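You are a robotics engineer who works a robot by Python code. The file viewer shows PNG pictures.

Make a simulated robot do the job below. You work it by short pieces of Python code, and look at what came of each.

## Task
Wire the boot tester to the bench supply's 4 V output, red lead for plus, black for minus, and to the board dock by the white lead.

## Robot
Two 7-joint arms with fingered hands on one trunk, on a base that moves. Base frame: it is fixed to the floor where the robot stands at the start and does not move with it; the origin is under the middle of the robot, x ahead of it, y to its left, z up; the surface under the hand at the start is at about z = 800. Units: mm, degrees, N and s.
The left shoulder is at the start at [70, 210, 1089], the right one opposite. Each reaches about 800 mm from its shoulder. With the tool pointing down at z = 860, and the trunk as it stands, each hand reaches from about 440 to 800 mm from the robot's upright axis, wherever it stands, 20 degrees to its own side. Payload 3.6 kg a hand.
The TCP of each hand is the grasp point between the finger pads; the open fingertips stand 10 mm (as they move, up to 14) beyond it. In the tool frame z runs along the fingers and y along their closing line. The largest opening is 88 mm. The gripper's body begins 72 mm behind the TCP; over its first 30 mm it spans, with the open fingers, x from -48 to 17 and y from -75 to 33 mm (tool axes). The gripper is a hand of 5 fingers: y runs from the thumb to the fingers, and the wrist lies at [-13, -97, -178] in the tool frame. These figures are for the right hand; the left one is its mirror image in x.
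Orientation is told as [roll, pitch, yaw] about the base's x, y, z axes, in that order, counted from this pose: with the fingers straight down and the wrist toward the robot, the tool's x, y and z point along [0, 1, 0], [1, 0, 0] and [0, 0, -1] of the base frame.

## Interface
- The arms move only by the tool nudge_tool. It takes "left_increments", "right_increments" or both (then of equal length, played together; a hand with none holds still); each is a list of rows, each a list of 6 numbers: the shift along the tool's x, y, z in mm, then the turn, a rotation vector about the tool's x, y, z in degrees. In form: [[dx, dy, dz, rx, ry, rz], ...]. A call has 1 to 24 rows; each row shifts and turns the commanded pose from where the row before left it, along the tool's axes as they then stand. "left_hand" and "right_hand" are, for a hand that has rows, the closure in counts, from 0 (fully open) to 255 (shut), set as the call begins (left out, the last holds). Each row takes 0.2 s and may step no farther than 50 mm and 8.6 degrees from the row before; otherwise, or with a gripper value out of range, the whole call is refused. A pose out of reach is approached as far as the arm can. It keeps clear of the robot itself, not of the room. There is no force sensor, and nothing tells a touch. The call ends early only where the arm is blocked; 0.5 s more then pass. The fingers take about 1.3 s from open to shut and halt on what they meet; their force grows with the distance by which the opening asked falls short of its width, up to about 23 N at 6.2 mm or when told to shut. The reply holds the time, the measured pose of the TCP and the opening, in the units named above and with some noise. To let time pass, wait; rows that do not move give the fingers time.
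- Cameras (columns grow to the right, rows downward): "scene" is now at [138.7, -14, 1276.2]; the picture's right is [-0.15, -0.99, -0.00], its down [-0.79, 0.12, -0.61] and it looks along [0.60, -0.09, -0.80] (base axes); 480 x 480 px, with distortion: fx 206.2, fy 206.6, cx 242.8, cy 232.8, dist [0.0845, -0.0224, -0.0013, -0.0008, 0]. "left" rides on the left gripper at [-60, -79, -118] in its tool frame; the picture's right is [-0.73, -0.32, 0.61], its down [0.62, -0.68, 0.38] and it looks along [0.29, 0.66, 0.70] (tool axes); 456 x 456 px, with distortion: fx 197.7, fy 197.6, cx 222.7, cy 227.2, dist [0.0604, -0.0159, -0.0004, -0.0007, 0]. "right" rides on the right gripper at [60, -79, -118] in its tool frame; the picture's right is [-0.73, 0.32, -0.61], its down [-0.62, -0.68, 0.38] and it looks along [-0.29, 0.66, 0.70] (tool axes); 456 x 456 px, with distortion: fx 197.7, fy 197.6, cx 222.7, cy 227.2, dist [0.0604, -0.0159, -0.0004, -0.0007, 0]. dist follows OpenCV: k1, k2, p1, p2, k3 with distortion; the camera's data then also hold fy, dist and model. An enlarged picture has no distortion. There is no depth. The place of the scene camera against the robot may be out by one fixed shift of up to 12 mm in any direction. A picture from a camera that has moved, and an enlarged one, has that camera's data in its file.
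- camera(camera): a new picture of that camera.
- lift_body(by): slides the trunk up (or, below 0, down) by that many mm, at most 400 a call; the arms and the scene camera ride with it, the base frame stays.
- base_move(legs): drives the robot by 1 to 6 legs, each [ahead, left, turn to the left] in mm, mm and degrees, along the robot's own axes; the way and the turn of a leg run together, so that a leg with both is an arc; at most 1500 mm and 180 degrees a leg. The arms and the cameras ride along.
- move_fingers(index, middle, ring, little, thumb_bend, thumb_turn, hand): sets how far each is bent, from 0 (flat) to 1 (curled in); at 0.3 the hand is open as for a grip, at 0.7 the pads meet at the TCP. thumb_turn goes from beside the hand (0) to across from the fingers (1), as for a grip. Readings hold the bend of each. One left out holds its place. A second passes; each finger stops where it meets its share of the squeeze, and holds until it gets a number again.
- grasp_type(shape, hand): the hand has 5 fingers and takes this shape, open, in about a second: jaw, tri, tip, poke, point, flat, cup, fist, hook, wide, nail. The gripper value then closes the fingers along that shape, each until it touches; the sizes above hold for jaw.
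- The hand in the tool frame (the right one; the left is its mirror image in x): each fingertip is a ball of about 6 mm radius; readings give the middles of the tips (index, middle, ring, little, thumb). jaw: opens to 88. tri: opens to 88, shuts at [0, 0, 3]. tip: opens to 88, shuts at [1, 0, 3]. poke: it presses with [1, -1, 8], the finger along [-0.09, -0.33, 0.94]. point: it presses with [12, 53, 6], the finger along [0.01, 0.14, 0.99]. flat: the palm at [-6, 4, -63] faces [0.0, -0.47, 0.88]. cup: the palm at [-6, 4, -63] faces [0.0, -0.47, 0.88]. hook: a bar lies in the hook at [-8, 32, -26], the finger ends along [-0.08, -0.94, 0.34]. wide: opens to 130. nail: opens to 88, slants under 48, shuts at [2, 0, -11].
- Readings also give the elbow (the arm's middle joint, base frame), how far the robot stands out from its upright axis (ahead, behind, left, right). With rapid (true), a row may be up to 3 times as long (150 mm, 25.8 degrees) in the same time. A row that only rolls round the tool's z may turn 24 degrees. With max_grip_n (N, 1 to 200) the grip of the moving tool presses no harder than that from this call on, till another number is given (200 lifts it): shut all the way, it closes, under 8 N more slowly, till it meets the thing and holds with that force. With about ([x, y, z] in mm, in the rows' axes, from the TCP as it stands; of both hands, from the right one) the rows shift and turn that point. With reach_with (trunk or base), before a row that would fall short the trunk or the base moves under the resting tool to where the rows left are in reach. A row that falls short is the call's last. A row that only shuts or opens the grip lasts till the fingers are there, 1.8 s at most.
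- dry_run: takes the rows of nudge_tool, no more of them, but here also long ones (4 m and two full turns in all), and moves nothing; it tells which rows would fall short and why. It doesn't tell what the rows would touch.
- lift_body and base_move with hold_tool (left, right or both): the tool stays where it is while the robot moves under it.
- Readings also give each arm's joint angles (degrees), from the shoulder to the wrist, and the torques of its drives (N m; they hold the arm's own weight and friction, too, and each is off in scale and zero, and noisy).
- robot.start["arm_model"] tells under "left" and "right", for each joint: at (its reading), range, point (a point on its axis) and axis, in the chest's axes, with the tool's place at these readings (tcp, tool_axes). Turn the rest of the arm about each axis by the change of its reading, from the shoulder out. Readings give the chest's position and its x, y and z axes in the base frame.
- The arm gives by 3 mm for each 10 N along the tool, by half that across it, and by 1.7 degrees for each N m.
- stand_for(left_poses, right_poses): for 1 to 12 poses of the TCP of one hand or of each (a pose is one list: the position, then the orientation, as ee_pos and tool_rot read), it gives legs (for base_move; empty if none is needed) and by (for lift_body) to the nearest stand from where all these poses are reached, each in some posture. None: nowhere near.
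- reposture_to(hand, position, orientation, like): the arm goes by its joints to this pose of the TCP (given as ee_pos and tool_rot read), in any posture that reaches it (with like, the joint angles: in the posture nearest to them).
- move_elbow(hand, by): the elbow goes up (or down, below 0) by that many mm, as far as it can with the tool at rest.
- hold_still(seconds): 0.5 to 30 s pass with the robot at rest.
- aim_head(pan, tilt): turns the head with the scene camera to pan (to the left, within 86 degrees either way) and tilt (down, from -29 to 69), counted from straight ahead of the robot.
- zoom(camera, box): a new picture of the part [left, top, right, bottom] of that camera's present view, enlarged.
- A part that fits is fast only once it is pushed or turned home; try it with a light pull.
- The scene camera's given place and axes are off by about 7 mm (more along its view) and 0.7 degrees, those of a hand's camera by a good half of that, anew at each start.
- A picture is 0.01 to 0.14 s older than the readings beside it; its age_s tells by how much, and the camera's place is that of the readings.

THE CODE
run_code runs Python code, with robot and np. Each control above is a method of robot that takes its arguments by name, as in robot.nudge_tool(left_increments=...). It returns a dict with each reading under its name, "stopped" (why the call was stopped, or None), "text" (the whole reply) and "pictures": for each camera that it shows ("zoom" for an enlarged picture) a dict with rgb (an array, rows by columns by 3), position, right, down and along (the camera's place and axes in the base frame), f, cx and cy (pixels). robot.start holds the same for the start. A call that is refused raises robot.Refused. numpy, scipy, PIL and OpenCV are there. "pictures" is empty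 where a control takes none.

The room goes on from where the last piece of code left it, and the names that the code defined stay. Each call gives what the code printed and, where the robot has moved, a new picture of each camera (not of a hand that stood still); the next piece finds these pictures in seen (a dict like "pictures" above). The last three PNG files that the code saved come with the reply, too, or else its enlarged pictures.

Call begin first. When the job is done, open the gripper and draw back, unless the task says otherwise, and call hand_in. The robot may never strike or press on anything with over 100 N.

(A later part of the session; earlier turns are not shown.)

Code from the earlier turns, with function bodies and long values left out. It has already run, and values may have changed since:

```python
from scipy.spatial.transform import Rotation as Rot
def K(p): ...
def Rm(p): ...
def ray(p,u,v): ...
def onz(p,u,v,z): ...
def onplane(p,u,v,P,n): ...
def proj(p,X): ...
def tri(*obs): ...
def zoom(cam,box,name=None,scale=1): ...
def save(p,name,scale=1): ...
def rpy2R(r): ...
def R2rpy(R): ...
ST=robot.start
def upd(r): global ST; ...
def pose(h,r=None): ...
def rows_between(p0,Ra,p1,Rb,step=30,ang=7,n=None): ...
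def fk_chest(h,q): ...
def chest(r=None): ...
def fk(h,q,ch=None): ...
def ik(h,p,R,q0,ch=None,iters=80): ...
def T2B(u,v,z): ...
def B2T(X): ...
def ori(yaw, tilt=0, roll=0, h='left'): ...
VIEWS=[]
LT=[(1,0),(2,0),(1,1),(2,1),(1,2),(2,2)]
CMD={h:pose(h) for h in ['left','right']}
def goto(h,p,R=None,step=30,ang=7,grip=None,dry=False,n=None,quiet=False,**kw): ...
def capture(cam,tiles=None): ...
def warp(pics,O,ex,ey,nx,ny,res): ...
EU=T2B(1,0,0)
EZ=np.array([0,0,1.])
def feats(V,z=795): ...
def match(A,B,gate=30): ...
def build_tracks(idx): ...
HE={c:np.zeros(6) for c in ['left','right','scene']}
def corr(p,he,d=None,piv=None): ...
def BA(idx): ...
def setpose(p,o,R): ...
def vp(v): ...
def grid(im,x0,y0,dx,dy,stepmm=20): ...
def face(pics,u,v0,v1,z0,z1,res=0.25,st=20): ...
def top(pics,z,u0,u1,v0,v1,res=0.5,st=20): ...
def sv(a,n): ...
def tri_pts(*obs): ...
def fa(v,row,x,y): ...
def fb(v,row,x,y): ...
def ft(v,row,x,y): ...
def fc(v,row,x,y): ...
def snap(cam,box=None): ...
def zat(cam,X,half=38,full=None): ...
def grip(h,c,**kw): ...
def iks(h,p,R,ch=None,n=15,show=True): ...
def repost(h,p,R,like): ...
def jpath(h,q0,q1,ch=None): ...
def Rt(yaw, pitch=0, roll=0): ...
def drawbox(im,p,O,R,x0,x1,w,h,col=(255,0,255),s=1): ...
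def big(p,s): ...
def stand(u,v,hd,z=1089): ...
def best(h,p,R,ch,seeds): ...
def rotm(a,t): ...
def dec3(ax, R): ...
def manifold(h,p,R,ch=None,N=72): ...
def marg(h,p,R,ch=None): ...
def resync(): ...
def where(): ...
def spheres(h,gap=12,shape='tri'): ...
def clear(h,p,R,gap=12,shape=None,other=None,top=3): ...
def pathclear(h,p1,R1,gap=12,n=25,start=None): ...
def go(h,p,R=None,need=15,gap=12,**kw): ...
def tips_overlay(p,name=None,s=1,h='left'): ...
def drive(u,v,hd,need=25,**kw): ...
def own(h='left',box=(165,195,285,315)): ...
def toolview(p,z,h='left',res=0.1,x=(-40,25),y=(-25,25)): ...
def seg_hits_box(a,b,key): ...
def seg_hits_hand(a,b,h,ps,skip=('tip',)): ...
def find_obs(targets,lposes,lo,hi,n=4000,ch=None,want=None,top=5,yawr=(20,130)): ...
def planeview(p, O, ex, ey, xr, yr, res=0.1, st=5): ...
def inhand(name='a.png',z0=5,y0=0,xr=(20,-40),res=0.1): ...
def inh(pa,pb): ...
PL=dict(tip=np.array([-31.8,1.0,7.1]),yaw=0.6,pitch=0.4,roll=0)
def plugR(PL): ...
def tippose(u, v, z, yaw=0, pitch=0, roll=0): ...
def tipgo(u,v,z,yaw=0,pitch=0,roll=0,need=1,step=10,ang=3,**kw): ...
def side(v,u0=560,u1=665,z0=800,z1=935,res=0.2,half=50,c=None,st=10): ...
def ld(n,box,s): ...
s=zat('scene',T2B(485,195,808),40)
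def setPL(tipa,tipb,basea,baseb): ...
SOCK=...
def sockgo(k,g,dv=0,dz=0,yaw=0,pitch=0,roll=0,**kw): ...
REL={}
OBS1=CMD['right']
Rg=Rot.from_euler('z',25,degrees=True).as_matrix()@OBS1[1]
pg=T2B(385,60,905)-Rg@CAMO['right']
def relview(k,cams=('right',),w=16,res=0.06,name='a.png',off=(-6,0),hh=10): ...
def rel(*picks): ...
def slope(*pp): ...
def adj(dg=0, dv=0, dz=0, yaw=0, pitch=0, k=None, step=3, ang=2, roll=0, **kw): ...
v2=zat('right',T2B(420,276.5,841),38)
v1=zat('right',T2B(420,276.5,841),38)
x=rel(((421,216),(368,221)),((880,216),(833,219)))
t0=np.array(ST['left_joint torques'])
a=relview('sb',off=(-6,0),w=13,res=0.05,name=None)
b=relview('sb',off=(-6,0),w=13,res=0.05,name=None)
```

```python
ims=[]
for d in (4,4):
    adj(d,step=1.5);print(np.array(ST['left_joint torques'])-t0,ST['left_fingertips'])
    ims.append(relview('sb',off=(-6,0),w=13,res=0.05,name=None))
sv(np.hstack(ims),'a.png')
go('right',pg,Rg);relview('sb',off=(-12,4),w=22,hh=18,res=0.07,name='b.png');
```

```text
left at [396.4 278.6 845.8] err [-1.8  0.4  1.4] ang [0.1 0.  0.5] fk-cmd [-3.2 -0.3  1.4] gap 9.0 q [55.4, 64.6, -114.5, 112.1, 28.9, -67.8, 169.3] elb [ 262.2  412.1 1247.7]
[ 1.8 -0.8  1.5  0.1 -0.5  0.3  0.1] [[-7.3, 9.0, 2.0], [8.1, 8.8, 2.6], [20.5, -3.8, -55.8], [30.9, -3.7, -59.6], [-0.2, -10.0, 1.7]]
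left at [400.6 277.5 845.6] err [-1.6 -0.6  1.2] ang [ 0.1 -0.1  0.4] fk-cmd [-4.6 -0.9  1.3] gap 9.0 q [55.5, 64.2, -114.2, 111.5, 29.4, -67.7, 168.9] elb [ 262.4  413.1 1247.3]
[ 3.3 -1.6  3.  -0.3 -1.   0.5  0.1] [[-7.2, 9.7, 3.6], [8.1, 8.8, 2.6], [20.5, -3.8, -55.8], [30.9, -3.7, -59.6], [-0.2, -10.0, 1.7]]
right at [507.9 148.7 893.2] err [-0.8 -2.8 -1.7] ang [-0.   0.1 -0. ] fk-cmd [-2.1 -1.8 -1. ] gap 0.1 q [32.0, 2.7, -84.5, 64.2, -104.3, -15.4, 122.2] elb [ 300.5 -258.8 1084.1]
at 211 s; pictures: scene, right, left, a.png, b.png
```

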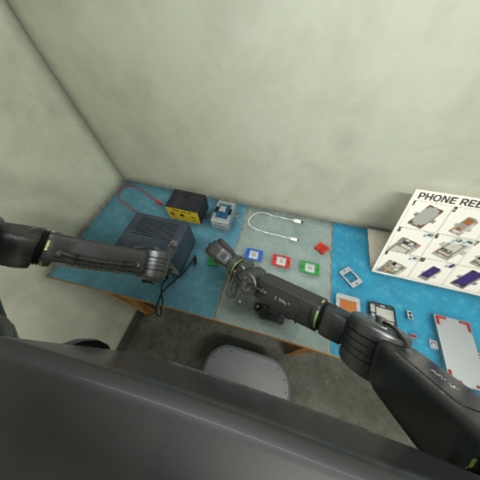

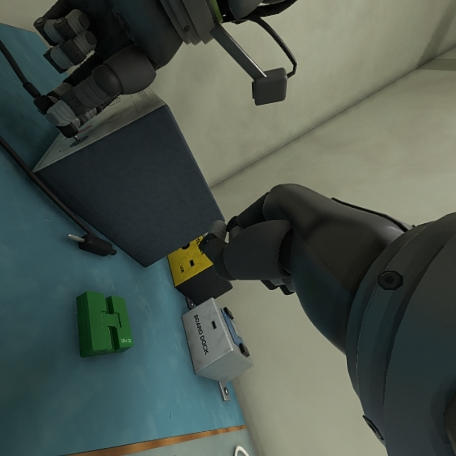

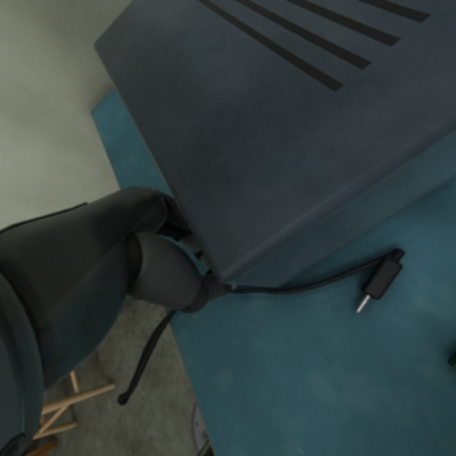

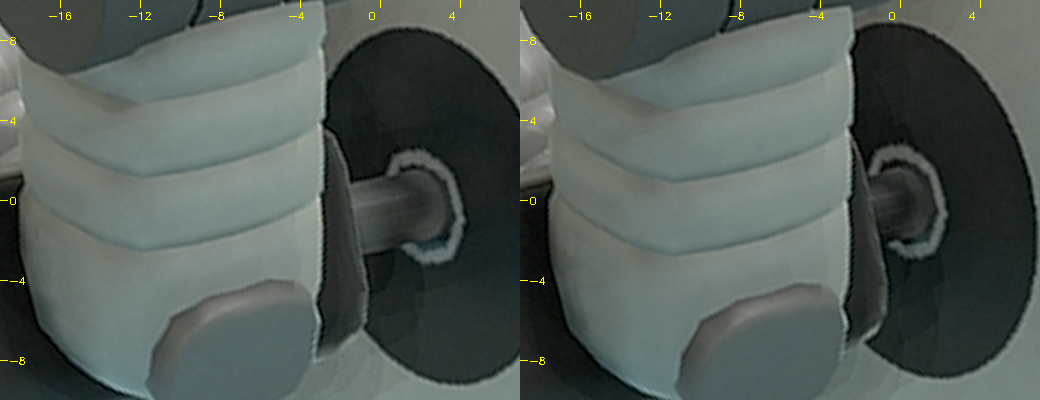

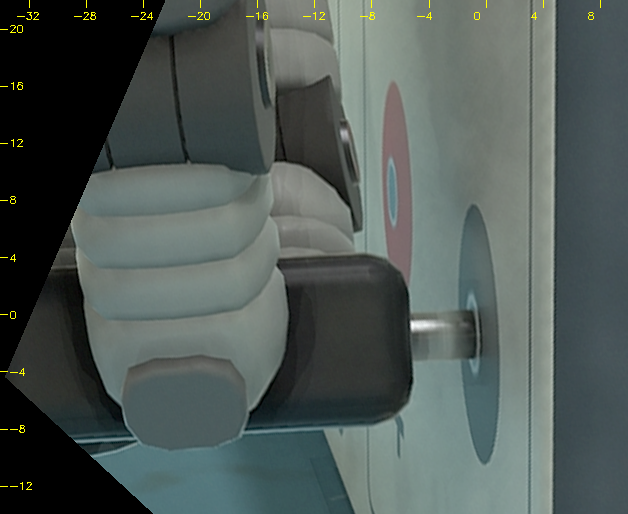

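```python
def force(t0,h='left'):
    c,C=chest();pp,RR,pts,ax=fk_chest(h,ST[h+'_joint angles']);J=np.cross(ax,pp-pts)/1000
    w=np.array([.5,.5,1,1,2,2,2]);d=np.array(ST[h+'_joint torques'])-t0
    return B2T(C@np.linalg.lstsq(J*w[:,None],d*w,rcond=None)[0])
print(force(t0))
ims=[]
for d in (3,2):
    adj(d,step=1.);print(force(t0),ST['left_fingertips'])
    ims.append(relview('sb',off=(-8,2),w=16,hh=14,res=0.06,name=None))
sv(np.hstack(ims),'a.png')
```

```text
[ 5.3 -1.5  1. ]
left at [401.3 277.7 845.3] err [-3.9 -0.3  0.9] ang [0.1 0.  0.3] fk-cmd [-4.8  0.3  0.6] gap 9.2 q [55.6, 64.1, -114.1, 111.2, 29.8, -67.7, 168.6] elb [ 265.2  414.9 1244.2]
[ 9.3 -1.  -0.3] [[-7.2, 9.7, 3.6], [9.3, 8.6, 2.8], [20.5, -3.8, -55.8], [30.9, -3.7, -59.6], [-0.2, -10.0, 1.7]]
left at [405.6 278.3 846.2] err [-1.7  0.4  1.8] ang [ 0.1 -0.1  0.4] fk-cmd [-4.  -0.4  0.6] gap 8.8 q [55.7, 63.9, -113.9, 110.9, 30.1, -67.6, 168.3] elb [ 262.4  413.4 1243.4]
[ 7.3 -1.3  1.5] [[-6.0, 9.9, 3.4], [8.3, 9.4, 2.9], [20.5, -3.8, -55.8], [30.9, -3.7, -59.6], [0.7, -9.7, 2.3]]
at 213 s; pictures: scene, left, a.png
```

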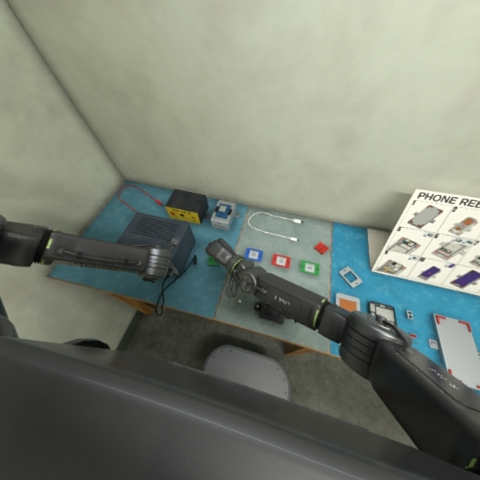

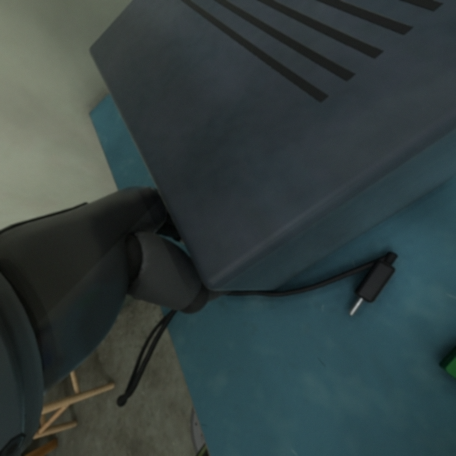

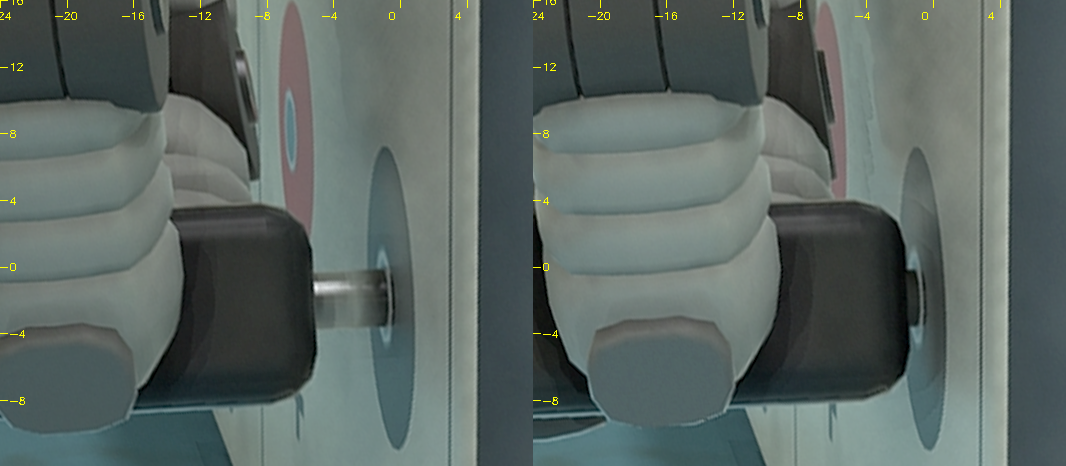

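```python
ims=[]
for d in (1.5,1.5):
    adj(d,step=.75);print(force(t0),ST['left_fingertips'])
    ims.append(relview('sb',off=(-8,2),w=16,hh=14,res=0.06,name=None))
sv(np.hstack(ims),'a.png')
```

```text
left at [404.3 276.9 845.6] err [-4.4 -1.   1.2] ang [-0.  -0.1  0.4] fk-cmd [-4.5 -0.4  1.1] gap 8.7 q [55.8, 63.9, -113.8, 110.8, 30.3, -67.5, 168.1] elb [ 262.4  413.4 1243.4]
[ 8.1 -0.8  1.2] [[-6.0, 9.9, 3.4], [8.3, 9.4, 2.9], [20.5, -3.8, -55.8], [30.9, -3.7, -59.6], [0.7, -9.7, 2.3]]
left at [406.5 278.  846.4] err [-3.8  0.1  2. ] ang [0.1 0.  0.3] fk-cmd [-4.1  0.   1.1] gap 8.7 q [55.9, 63.7, -113.7, 110.5, 30.5, -67.6, 167.9] elb [ 266.9  410.  1244.1]
[10.  -1.1  1.2] [[-6.0, 9.9, 3.4], [8.3, 9.4, 2.9], [20.5, -3.8, -55.8], [30.9, -3.7, -59.6], [0.7, -9.7, 2.3]]
at 214 s; pictures: scene, a.png
```

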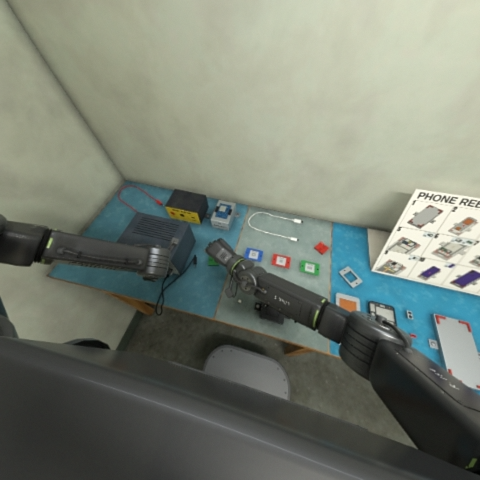

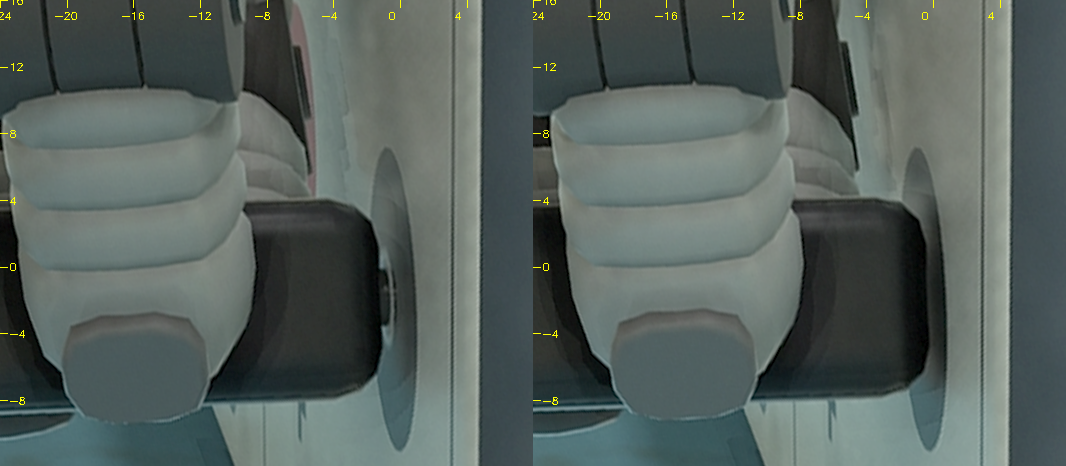

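```python
ims=[]
for d in (1.5,-6.5,-1.5):
    adj(d,step=1);print(force(t0),ST['left_fingertips'])
    ims.append(relview('sb',off=(-6,0),w=12,hh=12,res=0.06,name=None))
sv(np.hstack(ims),'a.png')
```

```text
left at [406.7 277.9 846.4] err [-5.1  0.1  2. ] ang [0.1 0.  0.5] fk-cmd [-5.2  0.6  1.3] gap 8.7 q [55.9, 63.7, -113.6, 110.4, 30.6, -67.6, 167.8] elb [ 266.9  410.  1244.1]
[11.5 -1.   0.5] [[-6.0, 9.9, 3.4], [8.3, 9.4, 2.9], [20.5, -3.8, -55.8], [30.9, -3.7, -59.6], [0.7, -9.7, 2.3]]
left at [405.7 276.6 844.1] err [ 0.4 -1.4 -0.3] ang [-0.  -0.1  0.5] fk-cmd [-1.  -0.3  1.3] gap 8.4 q [55.5, 64.0, -113.6, 111.0, 29.9, -67.7, 168.3] elb [ 264.2  410.9 1244.2]
[ 3.2 -1.6  2.9] [[-7.4, 10.2, 2.5], [9.3, 9.5, 2.7], [20.5, -3.8, -55.8], [30.9, -3.7, -59.6], [0.7, -10.4, 1.8]]
left at [404.3 277.4 845.4] err [ 0.5 -0.6  1. ] ang [-0.  -0.1  0.4] fk-cmd [-0.9 -1.3  2. ] gap 8.7 q [55.3, 64.2, -113.6, 111.3, 29.4, -67.6, 168.5] elb [ 262.8  413.7 1243.1]
[-0.8  0.3  2.8] [[-7.4, 10.2, 2.5], [9.3, 9.5, 2.7], [20.5, -3.8, -55.8], [30.9, -3.7, -59.6], [-1.8, -11.2, 2.0]]
at 217 s; pictures: scene, a.png
```

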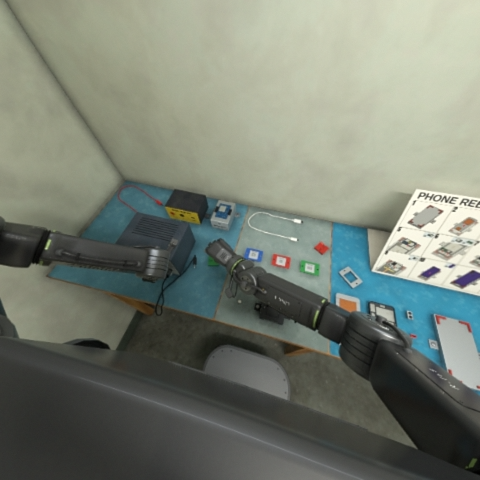

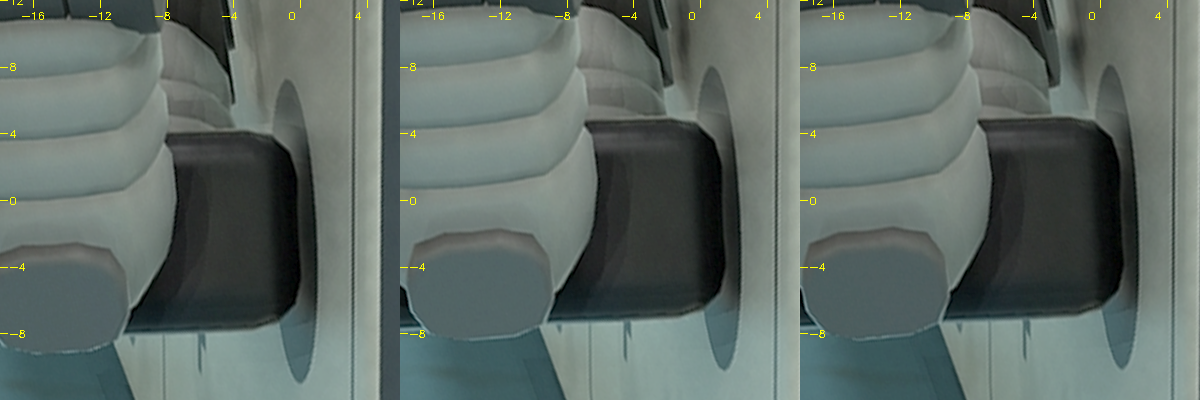

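```python
adj(0.5)
grip('left',185)
p,R=CMD['left']
goto('left',p+T2B(-4,8,30),ori(86,9,-15),step=8)
a=relview('sb',off=(-18,0),w=28,hh=14,res=0.07,name='a.png')
go('left',T2B(375,270,960),ori(60,5,-10),need=5,step=15)
s=zat('scene',T2B(420,230,830),60);save(s,'b.png',1.5)
```

```text
left at [404.  277.6 845.5] err [-0.3 -0.4  1.1] ang [ 0.1 -0.1  0.4] fk-cmd [-1.7 -0.4  2.2] gap 8.2 q [55.3, 64.3, -113.6, 111.3, 29.4, -67.6, 168.5] elb [ 262.8  413.7 1243.1]
185 gap 25.4 [[-7.6, 18.0, 3.2], [9.1, 18.0, 2.5], [20.9, -5.4, -49.2], [31.3, -5.2, -54.0], [-0.4, -18.4, 1.5]] [0.59, 0.6, 0.97, 0.98, 0.58, 1.0]
left at [400.7 284.9 876.3] err [ 0.5 -1.1  1.9] ang [-0.  -0.3  0.4] fk-cmd [-1.1 -0.7  1.8] gap 25.4 q [57.5, 69.9, -113.1, 117.4, 28.1, -68.8, 163.8] elb [ 243.3  428.5 1265.3]
Traceback (most recent call last):
  File "code78", line 7, in <module>
    go('left',T2B(375,270,960),ori(60,5,-10),need=5,step=15)
    ~~^^^^^^^^^^^^^^^^^^^^^^^^^^^^^^^^^^^^^^^^^^^^^^^^^^^^^^
  File "code30", line 33, in go
    if c[0]<need: raise Exception('clearance '+str(c))
                  ^^^^^^^^^^^^^^^^^^^^^^^^^^^^^^^^^^^^
Exception: clearance (3.0, 'supply', 'tip', np.float64(0.0))
at 220 s; pictures: scene, left, a.png
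```

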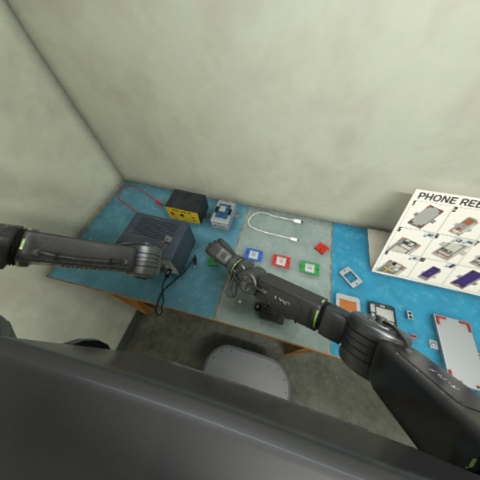

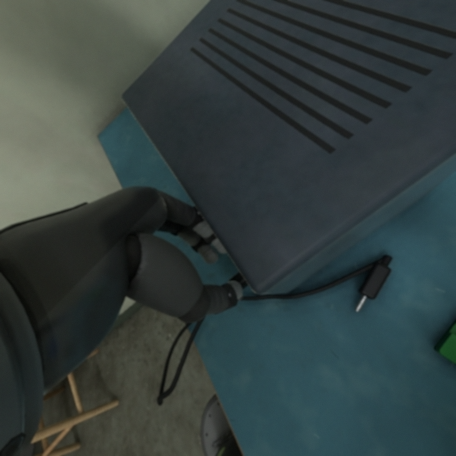

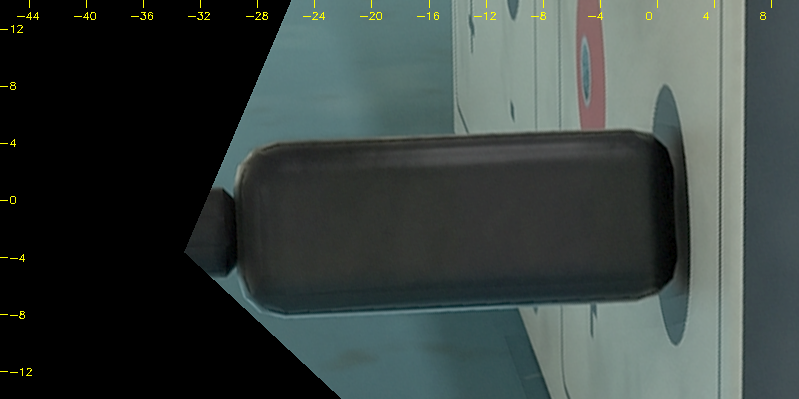

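```python
go('left',T2B(380,280,920),ori(80,9,-12),need=1,step=12)
go('right',T2B(470,40,940),ori(75,-25,30,'right'))
go('left',T2B(400,240,960),ori(40,5,0),need=5,step=15)
f=capture('left',LT);pics=[setpose(p,*corr(p,HE['left'])) for p in [f]+VIEWS[-1]['tiles']]
sv(np.clip((top(pics,802,220,560,100,340,0.5)/255.)**0.7*255,0,255).astype(np.uint8),'a.png')
f=snap('right');pics=[f]+[zat('right',T2B(*c),60) for c in [(330,250,820),(430,230,820)]]
im,m=warp(pics,T2B(220,235,900),EU,-EZ,900,400,0.35);im=np.clip((im/255.)**0.6*255,0,255).astype(np.uint8);sv(grid(im,220,900,.35,-.35,20),'b.png')
```

```text
left at [379.8 278.8 920.3] err [-0.2 -1.2  0.3] ang [ 0.  -0.2  0.2] fk-cmd [-2.4 -1.8  1.1] gap 25.4 q [61.1, 75.4, -114.9, 128.9, 24.6, -76.3, 160.0] elb [ 220.6  440.5 1287.1]
right at [468.1  39.  940.6] err [-1.9 -1.   0.6] ang [-0.3 -0.2  0.1] fk-cmd [-2.4 -1.8  0.9] gap 0.1 q [4.8, 13.5, -44.4, 101.3, -131.3, 32.3, 114.3] elb [ 183.2 -322.9 1047.6]
left at [399.2 239.4 961.8] err [-0.8 -0.6  1.8] ang [ 0.2 -0.2  0. ] fk-cmd [-1.8  0.2  2.1] gap 25.4 q [67.2, 74.3, -120.7, 137.8, 7.3, -80.7, 130.8] elb [ 231.2  434.2 1287.6]
at 225 s; pictures: scene, right, left, a.png, b.png
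```

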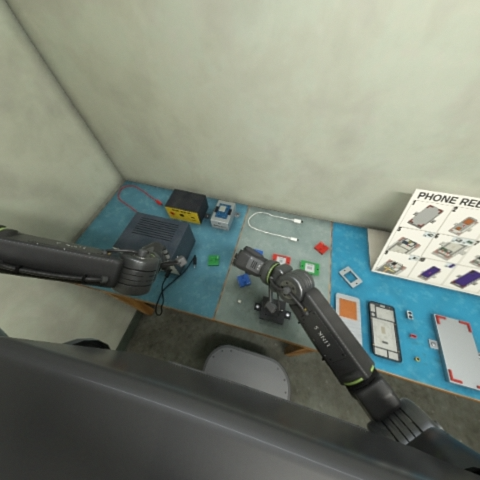

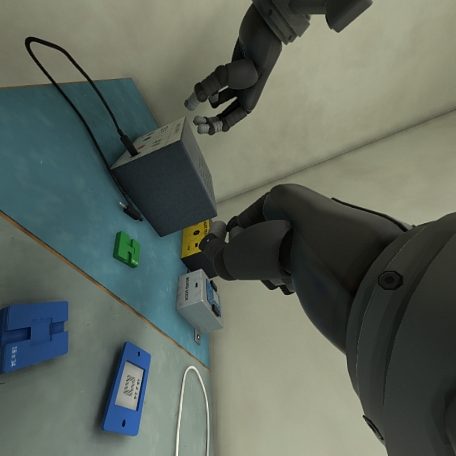

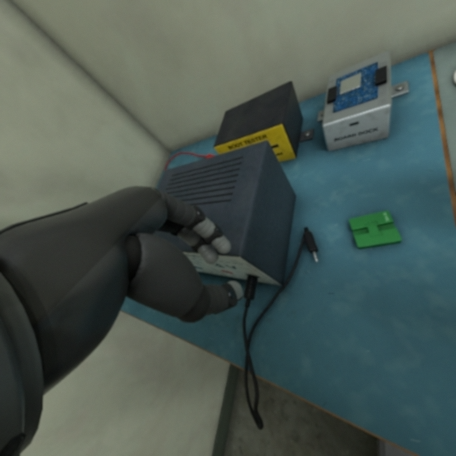

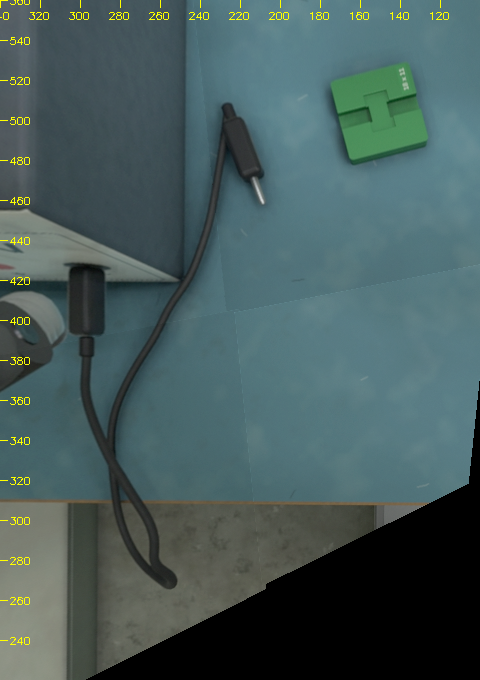

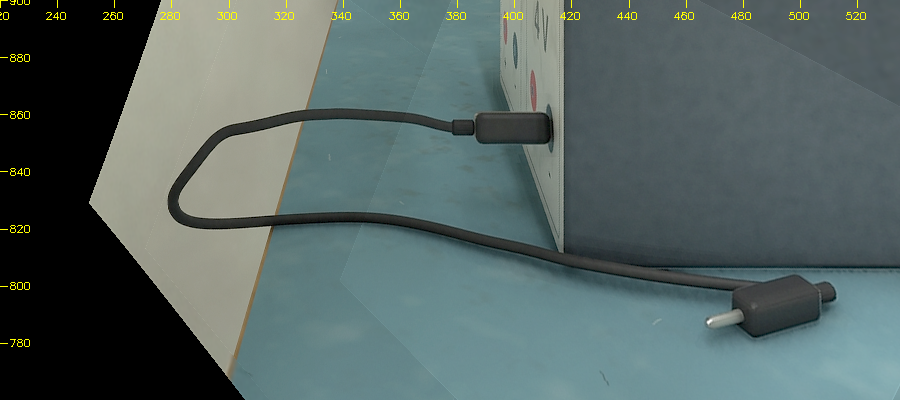

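```python
go('left',T2B(400,290,1000),ori(30,5,0),need=5,step=20)
r=upd(robot.grasp_type(shape='poke',hand='right'));print(r['right_fingertips'])
Rp=ori(90,0,25,'right');PK=np.array([1,-1,8.])
def pokepose(u,v,z,R=None):
    R=Rp if R is None else R;return T2B(u,v,z)-R@PK,R
for X in [(479,214.5,850),(479,214.5,809),(410,160,809)]:
    p,R=pokepose(*X);print(B2T(p),clear('right',p,R,0,'tri',other=CMD['left'],top=4),marg('right',p,R))
go('right',*pokepose(479,200,870))
go('right',*pokepose(479,214.5,835),need=5)
a=zat('left',T2B(480,214,815),38);b=zat('right',T2B(480,214,815),60)
sv(np.hstack([a['rgb'],b['rgb']]),'a.png')
sv(np.hstack([top([a],810,445,525,185,255,0.15,5),top([b],810,445,525,185,255,0.15,5)]),'b.png')
print(B2T(pose('right')[0]+pose('right')[1]@np.array(ST['right_fingertips'][0])))
```

```text
left at [ 399.7  287.9 1001.9] err [-0.3 -2.1  1.9] ang [0.2 0.  0.2] fk-cmd [-1.2 -0.6  3.5] gap 25.4 q [72.3, 93.7, -117.3, 140.2, 10.6, -62.1, 108.5] elb [ 142.5  453.6 1329.9]
[[0.7, 5.6, 3.4], [-7.1, -2.8, -34.8], [-21.0, -6.7, -41.6], [-33.3, -6.7, -44.6], [10.7, 0.4, -31.8]]
[480.  212.  857.7] [(13.6, 'supply', 'f'), (48.3, 'table', 'tip'), (105.3, 'other tip', 'f'), (128.6, 'dock', 'lit')] -99
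[480.  212.  816.7] [(7.3, 'table', 'tip'), (13.6, 'supply', 'f'), (121.1, 'dock', 'lit'), (130.0, 'tester', 'lit')] -99
[411.  157.5 816.7] [(7.3, 'table', 'tip'), (70.3, 'supply', 'f'), (153.5, 'other tip', 'f'), (190.0, 'dock', 'lit')] 19
right at [479.5 195.4 876.6] err [-0.5 -2.1 -1.1] ang [ 0.  -0.   0.1] fk-cmd [-2.1 -1.  -0. ] gap 0.1 q [40.9, -12.7, -77.9, 39.9, -67.7, 30.5, 94.0] elb [ 329.9 -180.1 1127. ]
Traceback (most recent call last):
  File "code80", line 10, in <module>
    go('right',*pokepose(479,214.5,835),need=5)
    ~~^^^^^^^^^^^^^^^^^^^^^^^^^^^^^^^^^^^^^^^^^
  File "code30", line 35, in go
    if not t.startswith('every row'): raise Exception(t[:330])
                                      ^^^^^^^^^^^^^^^^^^^^^^^^
Exception: right hand would fall short: row 1, 2 (row 1: the arm would meet the robot's body; short by 14.0 mm and 0.0 degrees; the last pose is in reach with the trunk moved by -100.0 mm; with reach_with the robot looks for a place from which the rows are in reach)
right fingertips at the last pose, as now bent (base frame): [[523.0, -2.0
at 231 s; pictures: scene, right, left
```

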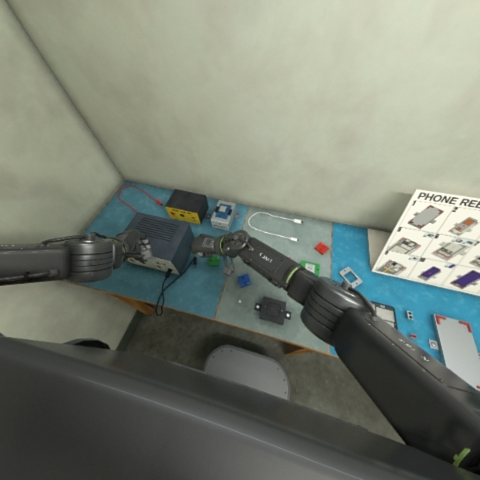

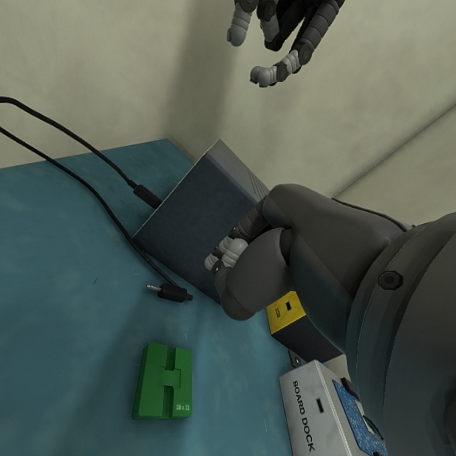

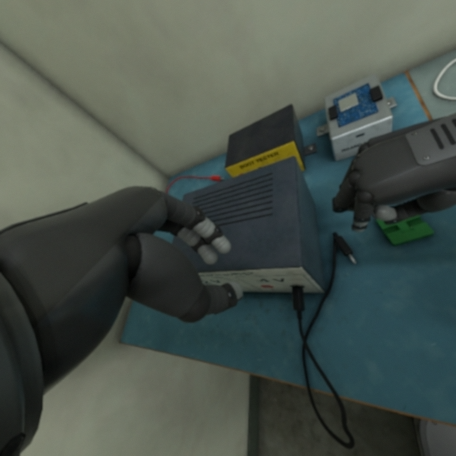

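```python
go('left',T2B(480,350,1020),ori(10,5,0),need=5,step=20)
drive(70,40,0,hold_tool='both')
print(ST['left_joint angles'],ST['right_joint angles'],B2T(ST['left_elbow']))
go('right',*pokepose(479,214.5,835),need=5)
a=zat('left',T2B(480,214,815),38);b=zat('right',T2B(480,214,815),60)
sv(np.hstack([a['rgb'],b['rgb']]),'a.png')
sv(np.hstack([top([a],810,445,525,185,255,0.15,5),top([b],810,445,525,185,255,0.15,5)]),'b.png')
print(B2T(pose('right')[0]+pose('right')[1]@np.array(ST['right_fingertips'][0])))
```

```text
left at [ 478.1  349.7 1020.6] err [-1.9 -0.3  0.6] ang [-0.2  0.1  0.1] fk-cmd [-3.8  1.   2.8] gap 25.4 q [74.2, 95.3, -104.8, 120.2, 40.6, -35.2, 63.9] elb [ 138.3  456.7 1339.1]
base at [74.9 45.3 -0.3] L [ 478.4  349.6 1020.9] R [479.4 195.7 877.1]
[71.3, 84.9, -104.2, 132.8, 25.3, -52.6, 85.9] [40.5, 10.0, -82.2, 67.3, -69.7, 27.5, 102.4] [ 198.6  555.9 1320.3]
right at [480.8 212.8 842.2] err [ 0.8  0.8 -0.5] ang [ 0.  -0.   0.2] fk-cmd [-2.2  2.2 -0.3] gap 0.1 q [36.3, 2.5, -77.3, 53.6, -65.8, 31.4, 90.0] elb [ 329.  -154.5 1101.9]
[478.9 214.8 839.7]
at 236 s; pictures: scene, right, left, a.png, b.png
```

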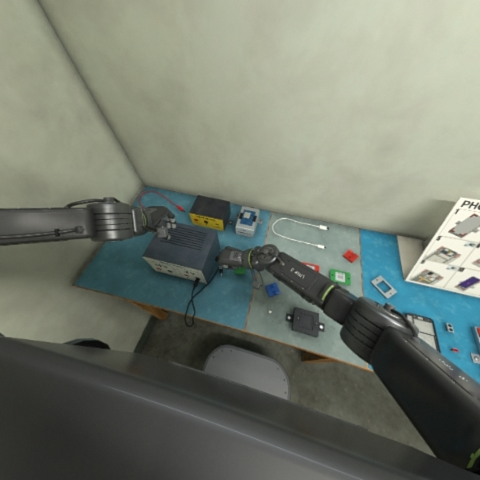

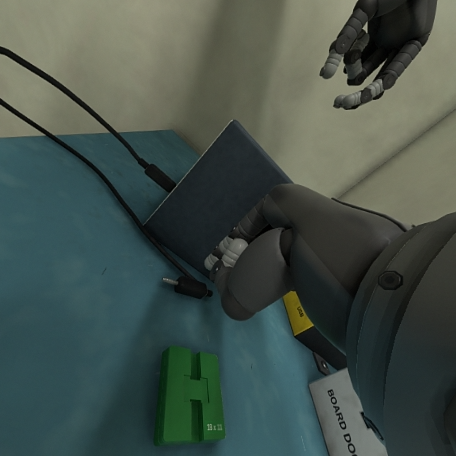

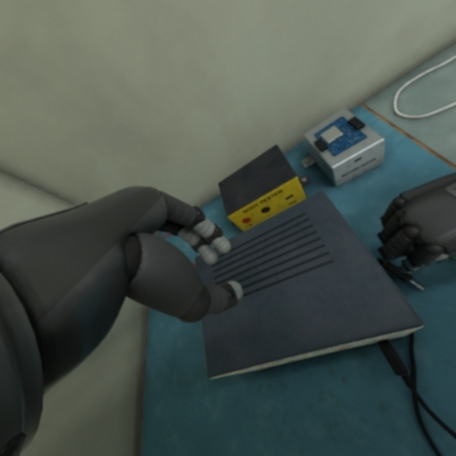

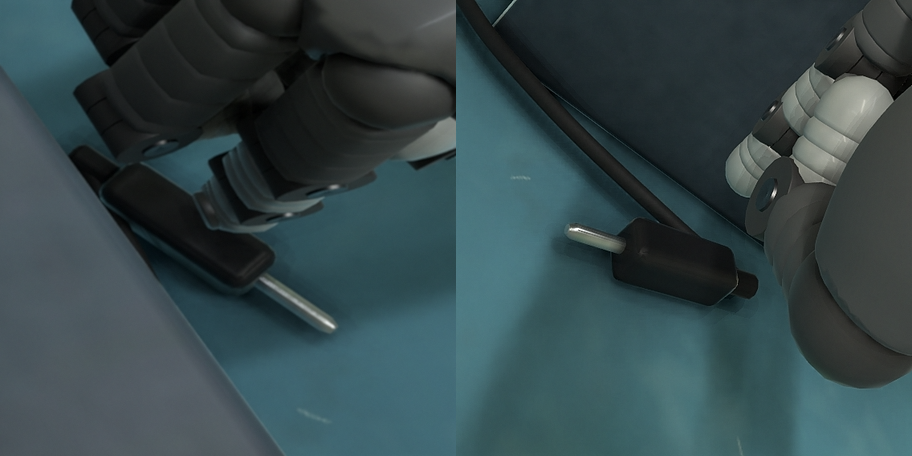

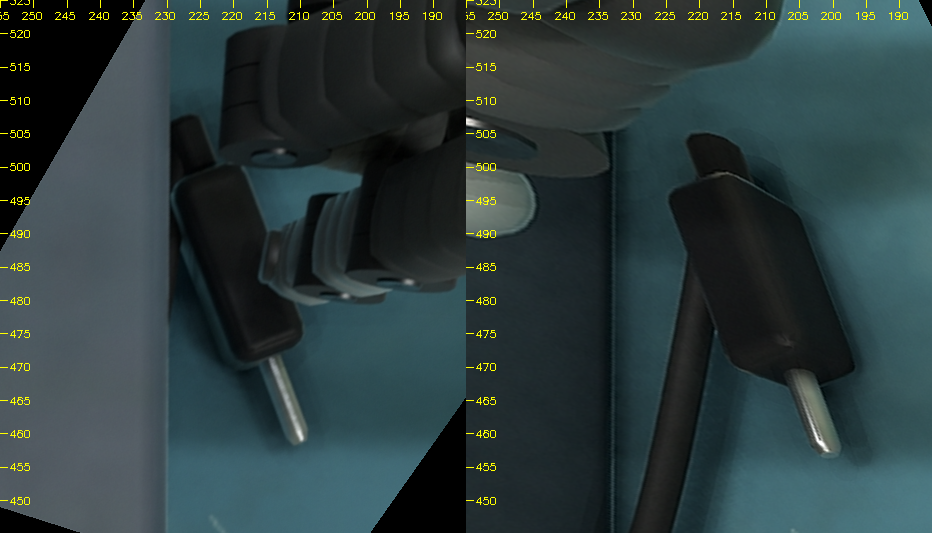

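```python
goto('right',*pokepose(479,214.3,816),step=6);tr0=np.array(ST['right_joint torques'])
for z in (812,810,808):
    goto('right',*pokepose(479,214.3,z),quiet=True);print(z,force(tr0,'right'),ST['right_fingertips'][0],B2T(ST['right_ee_pos']))
a=zat('left',T2B(480,214,815),38);b=zat('right',T2B(480,214,815),45)
sv(np.hstack([a['rgb'],b['rgb']]),'a.png')
```

```text
right at [479.3 211.6 824.6] err [-0.7 -0.3  0.9] ang [ 0.  -0.   0.1] fk-cmd [-1.   2.   0.7] gap 0.1 q [34.6, -0.6, -74.3, 46.5, -63.7, 33.8, 82.9] elb [ 320.1 -136.7 1098. ]
812 [ 0.1  1.3 -1.2] [1.9, 0.8, 3.1] [480.  212.1 819.9]
810 [-0.   1.6 -4.1] [1.9, 0.8, 3.1] [480.7 213.7 819.2]
808 [ 0.5  0.7 -8.5] [1.9, 0.8, 3.1] [480.8 213.3 818.9]
at 239 s; pictures: scene, right, a.png
```

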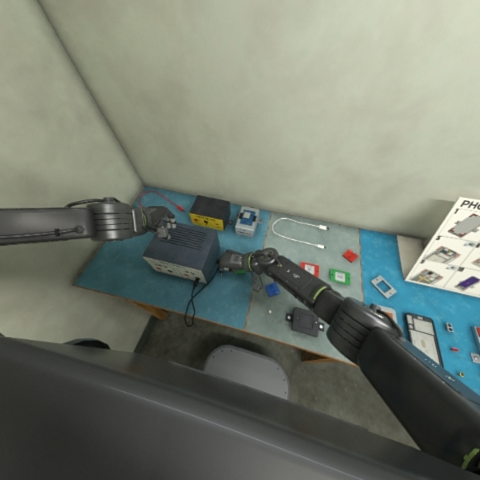

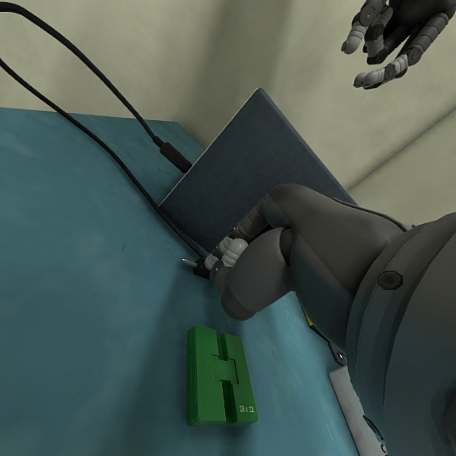

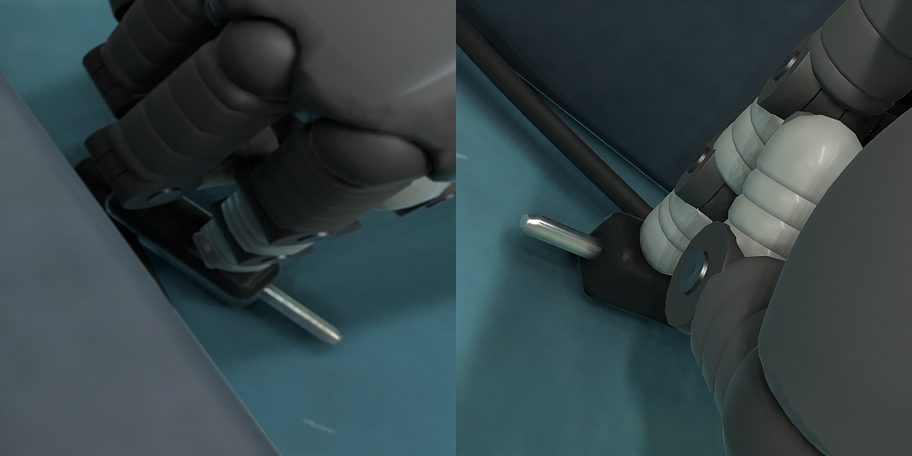

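```python
goto('right',*pokepose(479,214.3,810),quiet=True)
goto('right',*pokepose(462,206,810),step=3);print(force(tr0,'right'))
a=zat('left',T2B(462,206,815),38);b=zat('right',T2B(462,206,815),45)
sv(np.hstack([a['rgb'],b['rgb']]),'a.png')
```

```text
right at [463.7 202.7 817.3] err [ 0.7 -0.8 -0.4] ang [-0.2 -0.   0.3] fk-cmd [-1.2  0.1 -0.3] gap 0.1 q [34.7, 2.9, -80.0, 51.5, -58.7, 29.8, 82.2] elb [ 322.9 -153.9 1094.9]
[ 0.2 -1.   0.7]
at 242 s; pictures: scene, right, a.png
```

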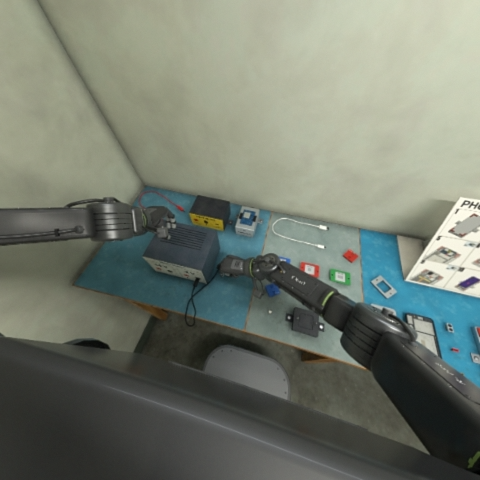

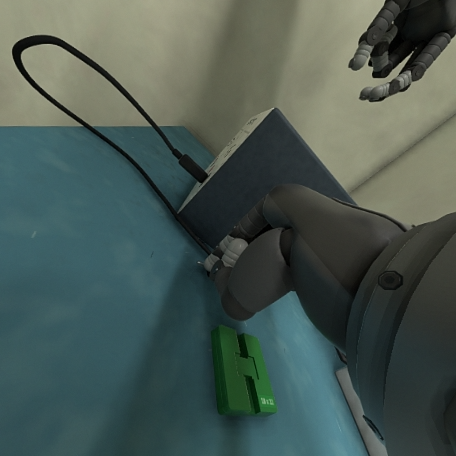

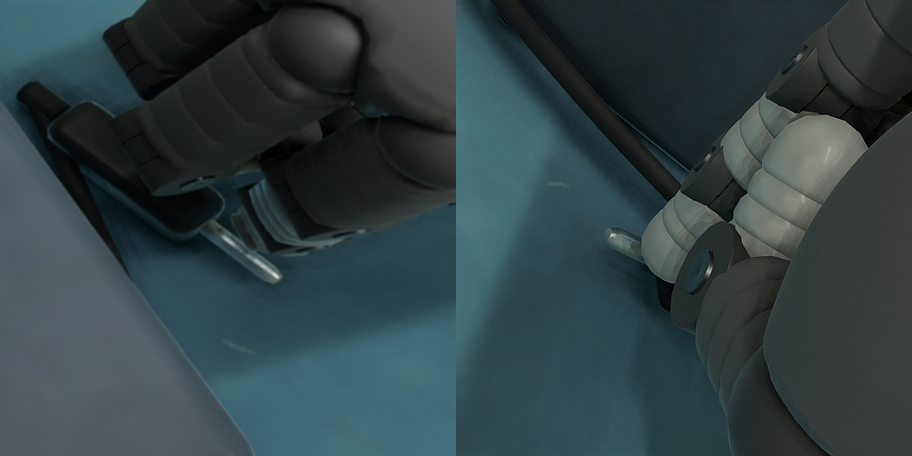

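```python
goto('right',*pokepose(462,204,835),step=8)
Rp=ori(90,0,31,'right')
for X in [(522,232,803),(485,205,803),(450,180,803)]:
    p,R=pokepose(*X);print(B2T(p),clear('right',p,R,0,'fist',other=CMD['left'],top=3),clear('right',p,R,0,'tri',top=2),marg('right',p,R))
    nm,A=spheres('right',0,'fist');C=B2T(A[:,:3]@R.T+p);o=np.argsort(C[:,2]-A[:,3])[:4];print([(nm[i],C[i].round().tolist(),round(C[i,2]-A[i,3])) for i in o])
go('right',*pokepose(522,230,835),need=2,step=10)
a=zat('left',T2B(505,225,815),38);b=zat('right',T2B(500,220,815),60)
sv(np.hstack([a['rgb'],b['rgb']]),'a.png')
```

```text
right at [464.3 202.  842.6] err [ 1.3  0.5 -0.1] ang [-0.3 -0.1  0.3] fk-cmd [-0.   1.4  0.8] gap 0.1 q [38.2, 7.0, -84.6, 60.6, -60.9, 25.8, 91.0] elb [ 332.6 -175.8 1104.6]
[523.  228.7 810.4] [(2.1, 'supply', 'f'), (18.7, 'table', 'th'), (77.7, 'dock', 'palm')] [(-0.2, 'supply', 'f'), (0.6, 'table', 'tip')] -99
[('th', [509.0, 207.0, 827.0], 818), ('th', [506.0, 232.0, 832.0], 825), ('th', [515.0, 176.0, 837.0], 826), ('f', [514.0, 217.0, 836.0], 828)]
[486.  201.7 810.4] [(18.7, 'table', 'th'), (30.3, 'supply', 'f'), (114.8, 'dock', 'palm')] [(0.6, 'table', 'tip'), (28.0, 'supply', 'f')] 18
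[('th', [472.0, 180.0, 827.0], 818), ('th', [469.0, 205.0, 832.0], 825), ('th', [478.0, 149.0, 837.0], 826), ('f', [477.0, 190.0, 836.0], 828)]
[451.  176.7 810.4] [(18.7, 'table', 'th'), (56.3, 'supply', 'f'), (149.6, 'dock', 'f')] [(0.6, 'table', 'tip'), (54.0, 'supply', 'f')] 30
[('th', [437.0, 155.0, 827.0], 818), ('th', [434.0, 180.0, 832.0], 825), ('th', [443.0, 124.0, 837.0], 826), ('f', [442.0, 165.0, 836.0], 828)]
right at [523.9 227.2 843.5] err [0.9 0.5 1.1] ang [-0.1 -0.   0.2] fk-cmd [-0.4  1.9  0.3] gap 0.1 q [44.7, -14.5, -91.7, 14.6, -19.5, 47.0, 56.7] elb [ 344.4  -63.2 1141.3]
at 245 s; pictures: scene, right, a.png
```

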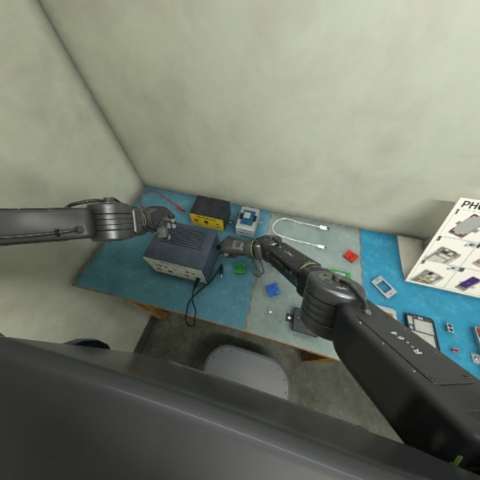

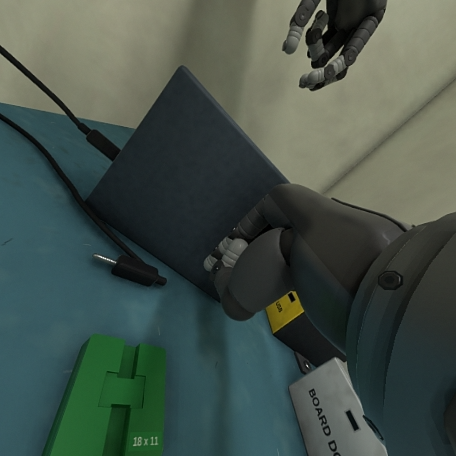

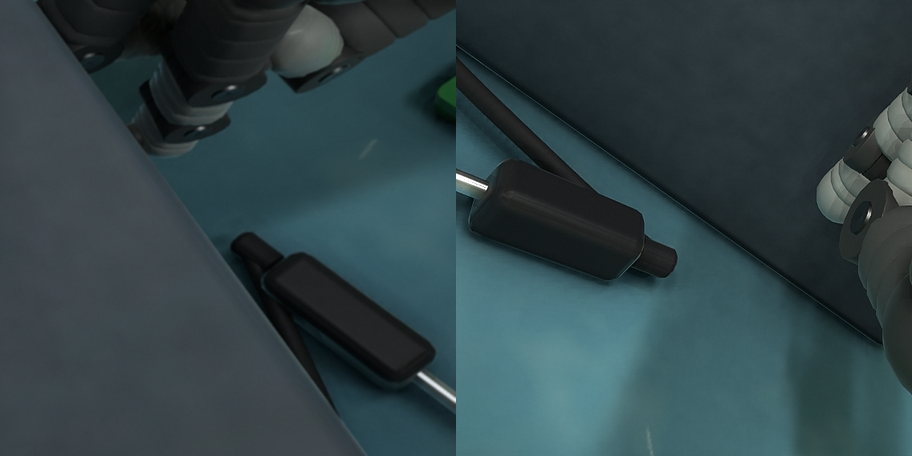

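```python
upd(robot.lift_body(by=-60,hold_tool='both'));resync()
print(B2T(ST['right_ee_pos']),ST['right_joint angles'])
go('right',*pokepose(522,230,812),need=0,step=8);tr0=np.array(ST['right_joint torques'])
goto('right',*pokepose(522,230.5,803.5),step=4);print(force(tr0,'right'))
ims=[zat('right',T2B(500,220,808),60)]
goto('right',*pokepose(512,229,803.5),step=3,quiet=True)
goto('right',*pokepose(490,213,803.5),step=3);print(force(tr0,'right'))
ims+=[zat('right',T2B(480,210,808),60),zat('left',T2B(480,210,808),38)]
sv(np.hstack([i['rgb'] for i in ims]),'a.png')
```

```text
[524.6 227.6 843.1] [53.0, 2.0, -98.2, 52.3, -21.2, 28.1, 71.1]
right at [521.6 225.8 819.6] err [-1.4 -1.   0.2] ang [ 0.2  0.3 -0.1] fk-cmd [-2.4  0.8  1.6] gap 0.1 q [49.1, -0.9, -95.5, 44.5, -20.8, 32.2, 66.4] elb [ 372.6 -134.9 1082.1]
right at [522.2 226.8 810.1] err [-0.8 -0.4 -0.8] ang [ 0.2  0.3 -0.1] fk-cmd [-1.3  0.6  1.2] gap 0.1 q [48.0, -2.8, -94.7, 40.1, -20.7, 34.3, 64.7] elb [ 367.2 -120.9 1078.6]
[-0.4  1.4 -0.6]
right at [491.5 210.1 809.9] err [ 0.5  0.4 -1. ] ang [ 0.2  0.2 -0.2] fk-cmd [-1.4  0.5  0.5] gap 0.1 q [47.0, 5.8, -96.5, 56.4, -21.7, 26.0, 65.6] elb [ 365.  -170.  1071.5]
[-0.9 -1.   0.9]
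at 253 s; pictures: scene, right, a.png
```

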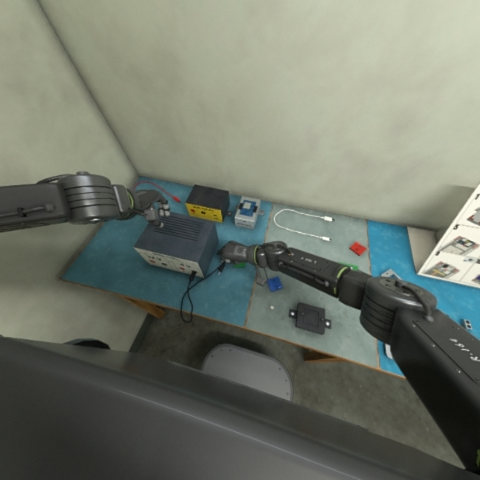

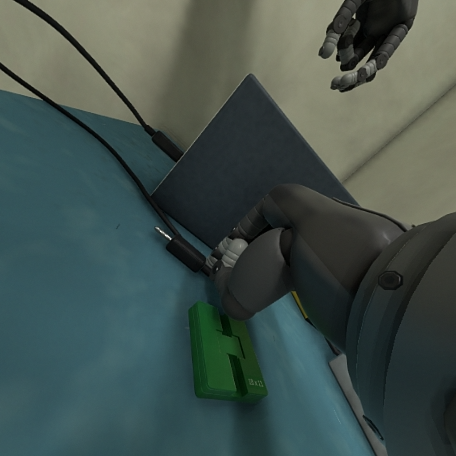

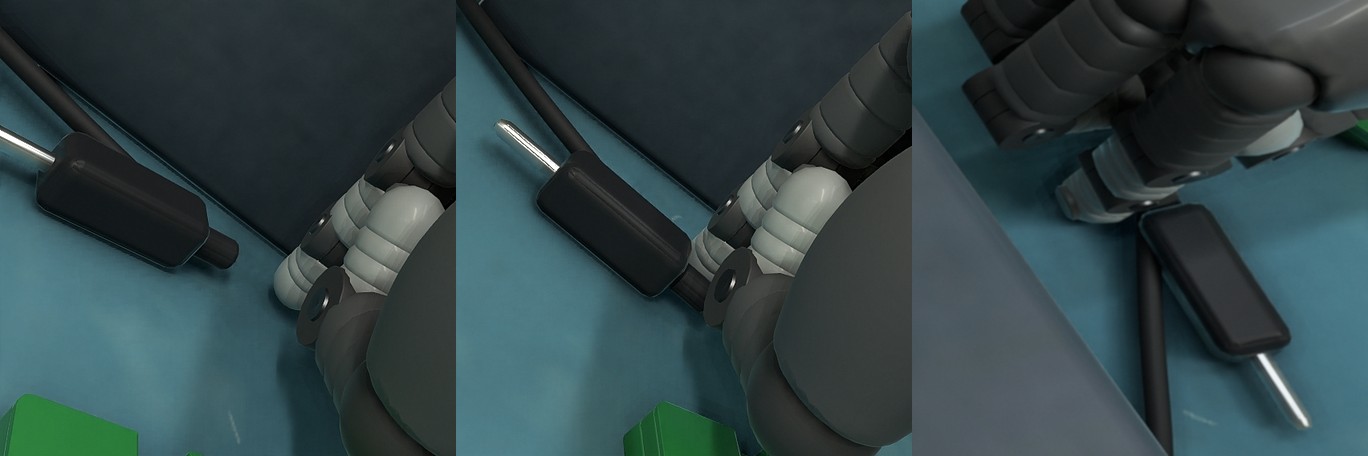

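```python
goto('right',*pokepose(495,218,804),step=3,quiet=True)
goto('right',*pokepose(497,217,835),step=8,quiet=True)
goto('right',*pokepose(520,205,850),step=10)
a=zat('left',T2B(460,205,805),50)
sv(top([a],805,400,530,150,260,0.2,10),'a.png')
```

```text
right at [520.8 201.6 856.2] err [-0.2 -0.1 -1.2] ang [ 0.2  0.3 -0.1] fk-cmd [-2.2 -0.1  0.4] gap 0.1 q [54.7, 8.9, -99.0, 62.3, -20.7, 25.3, 72.2] elb [ 390.4 -187.6 1104.7]
at 256 s; pictures: scene, right, a.png
```

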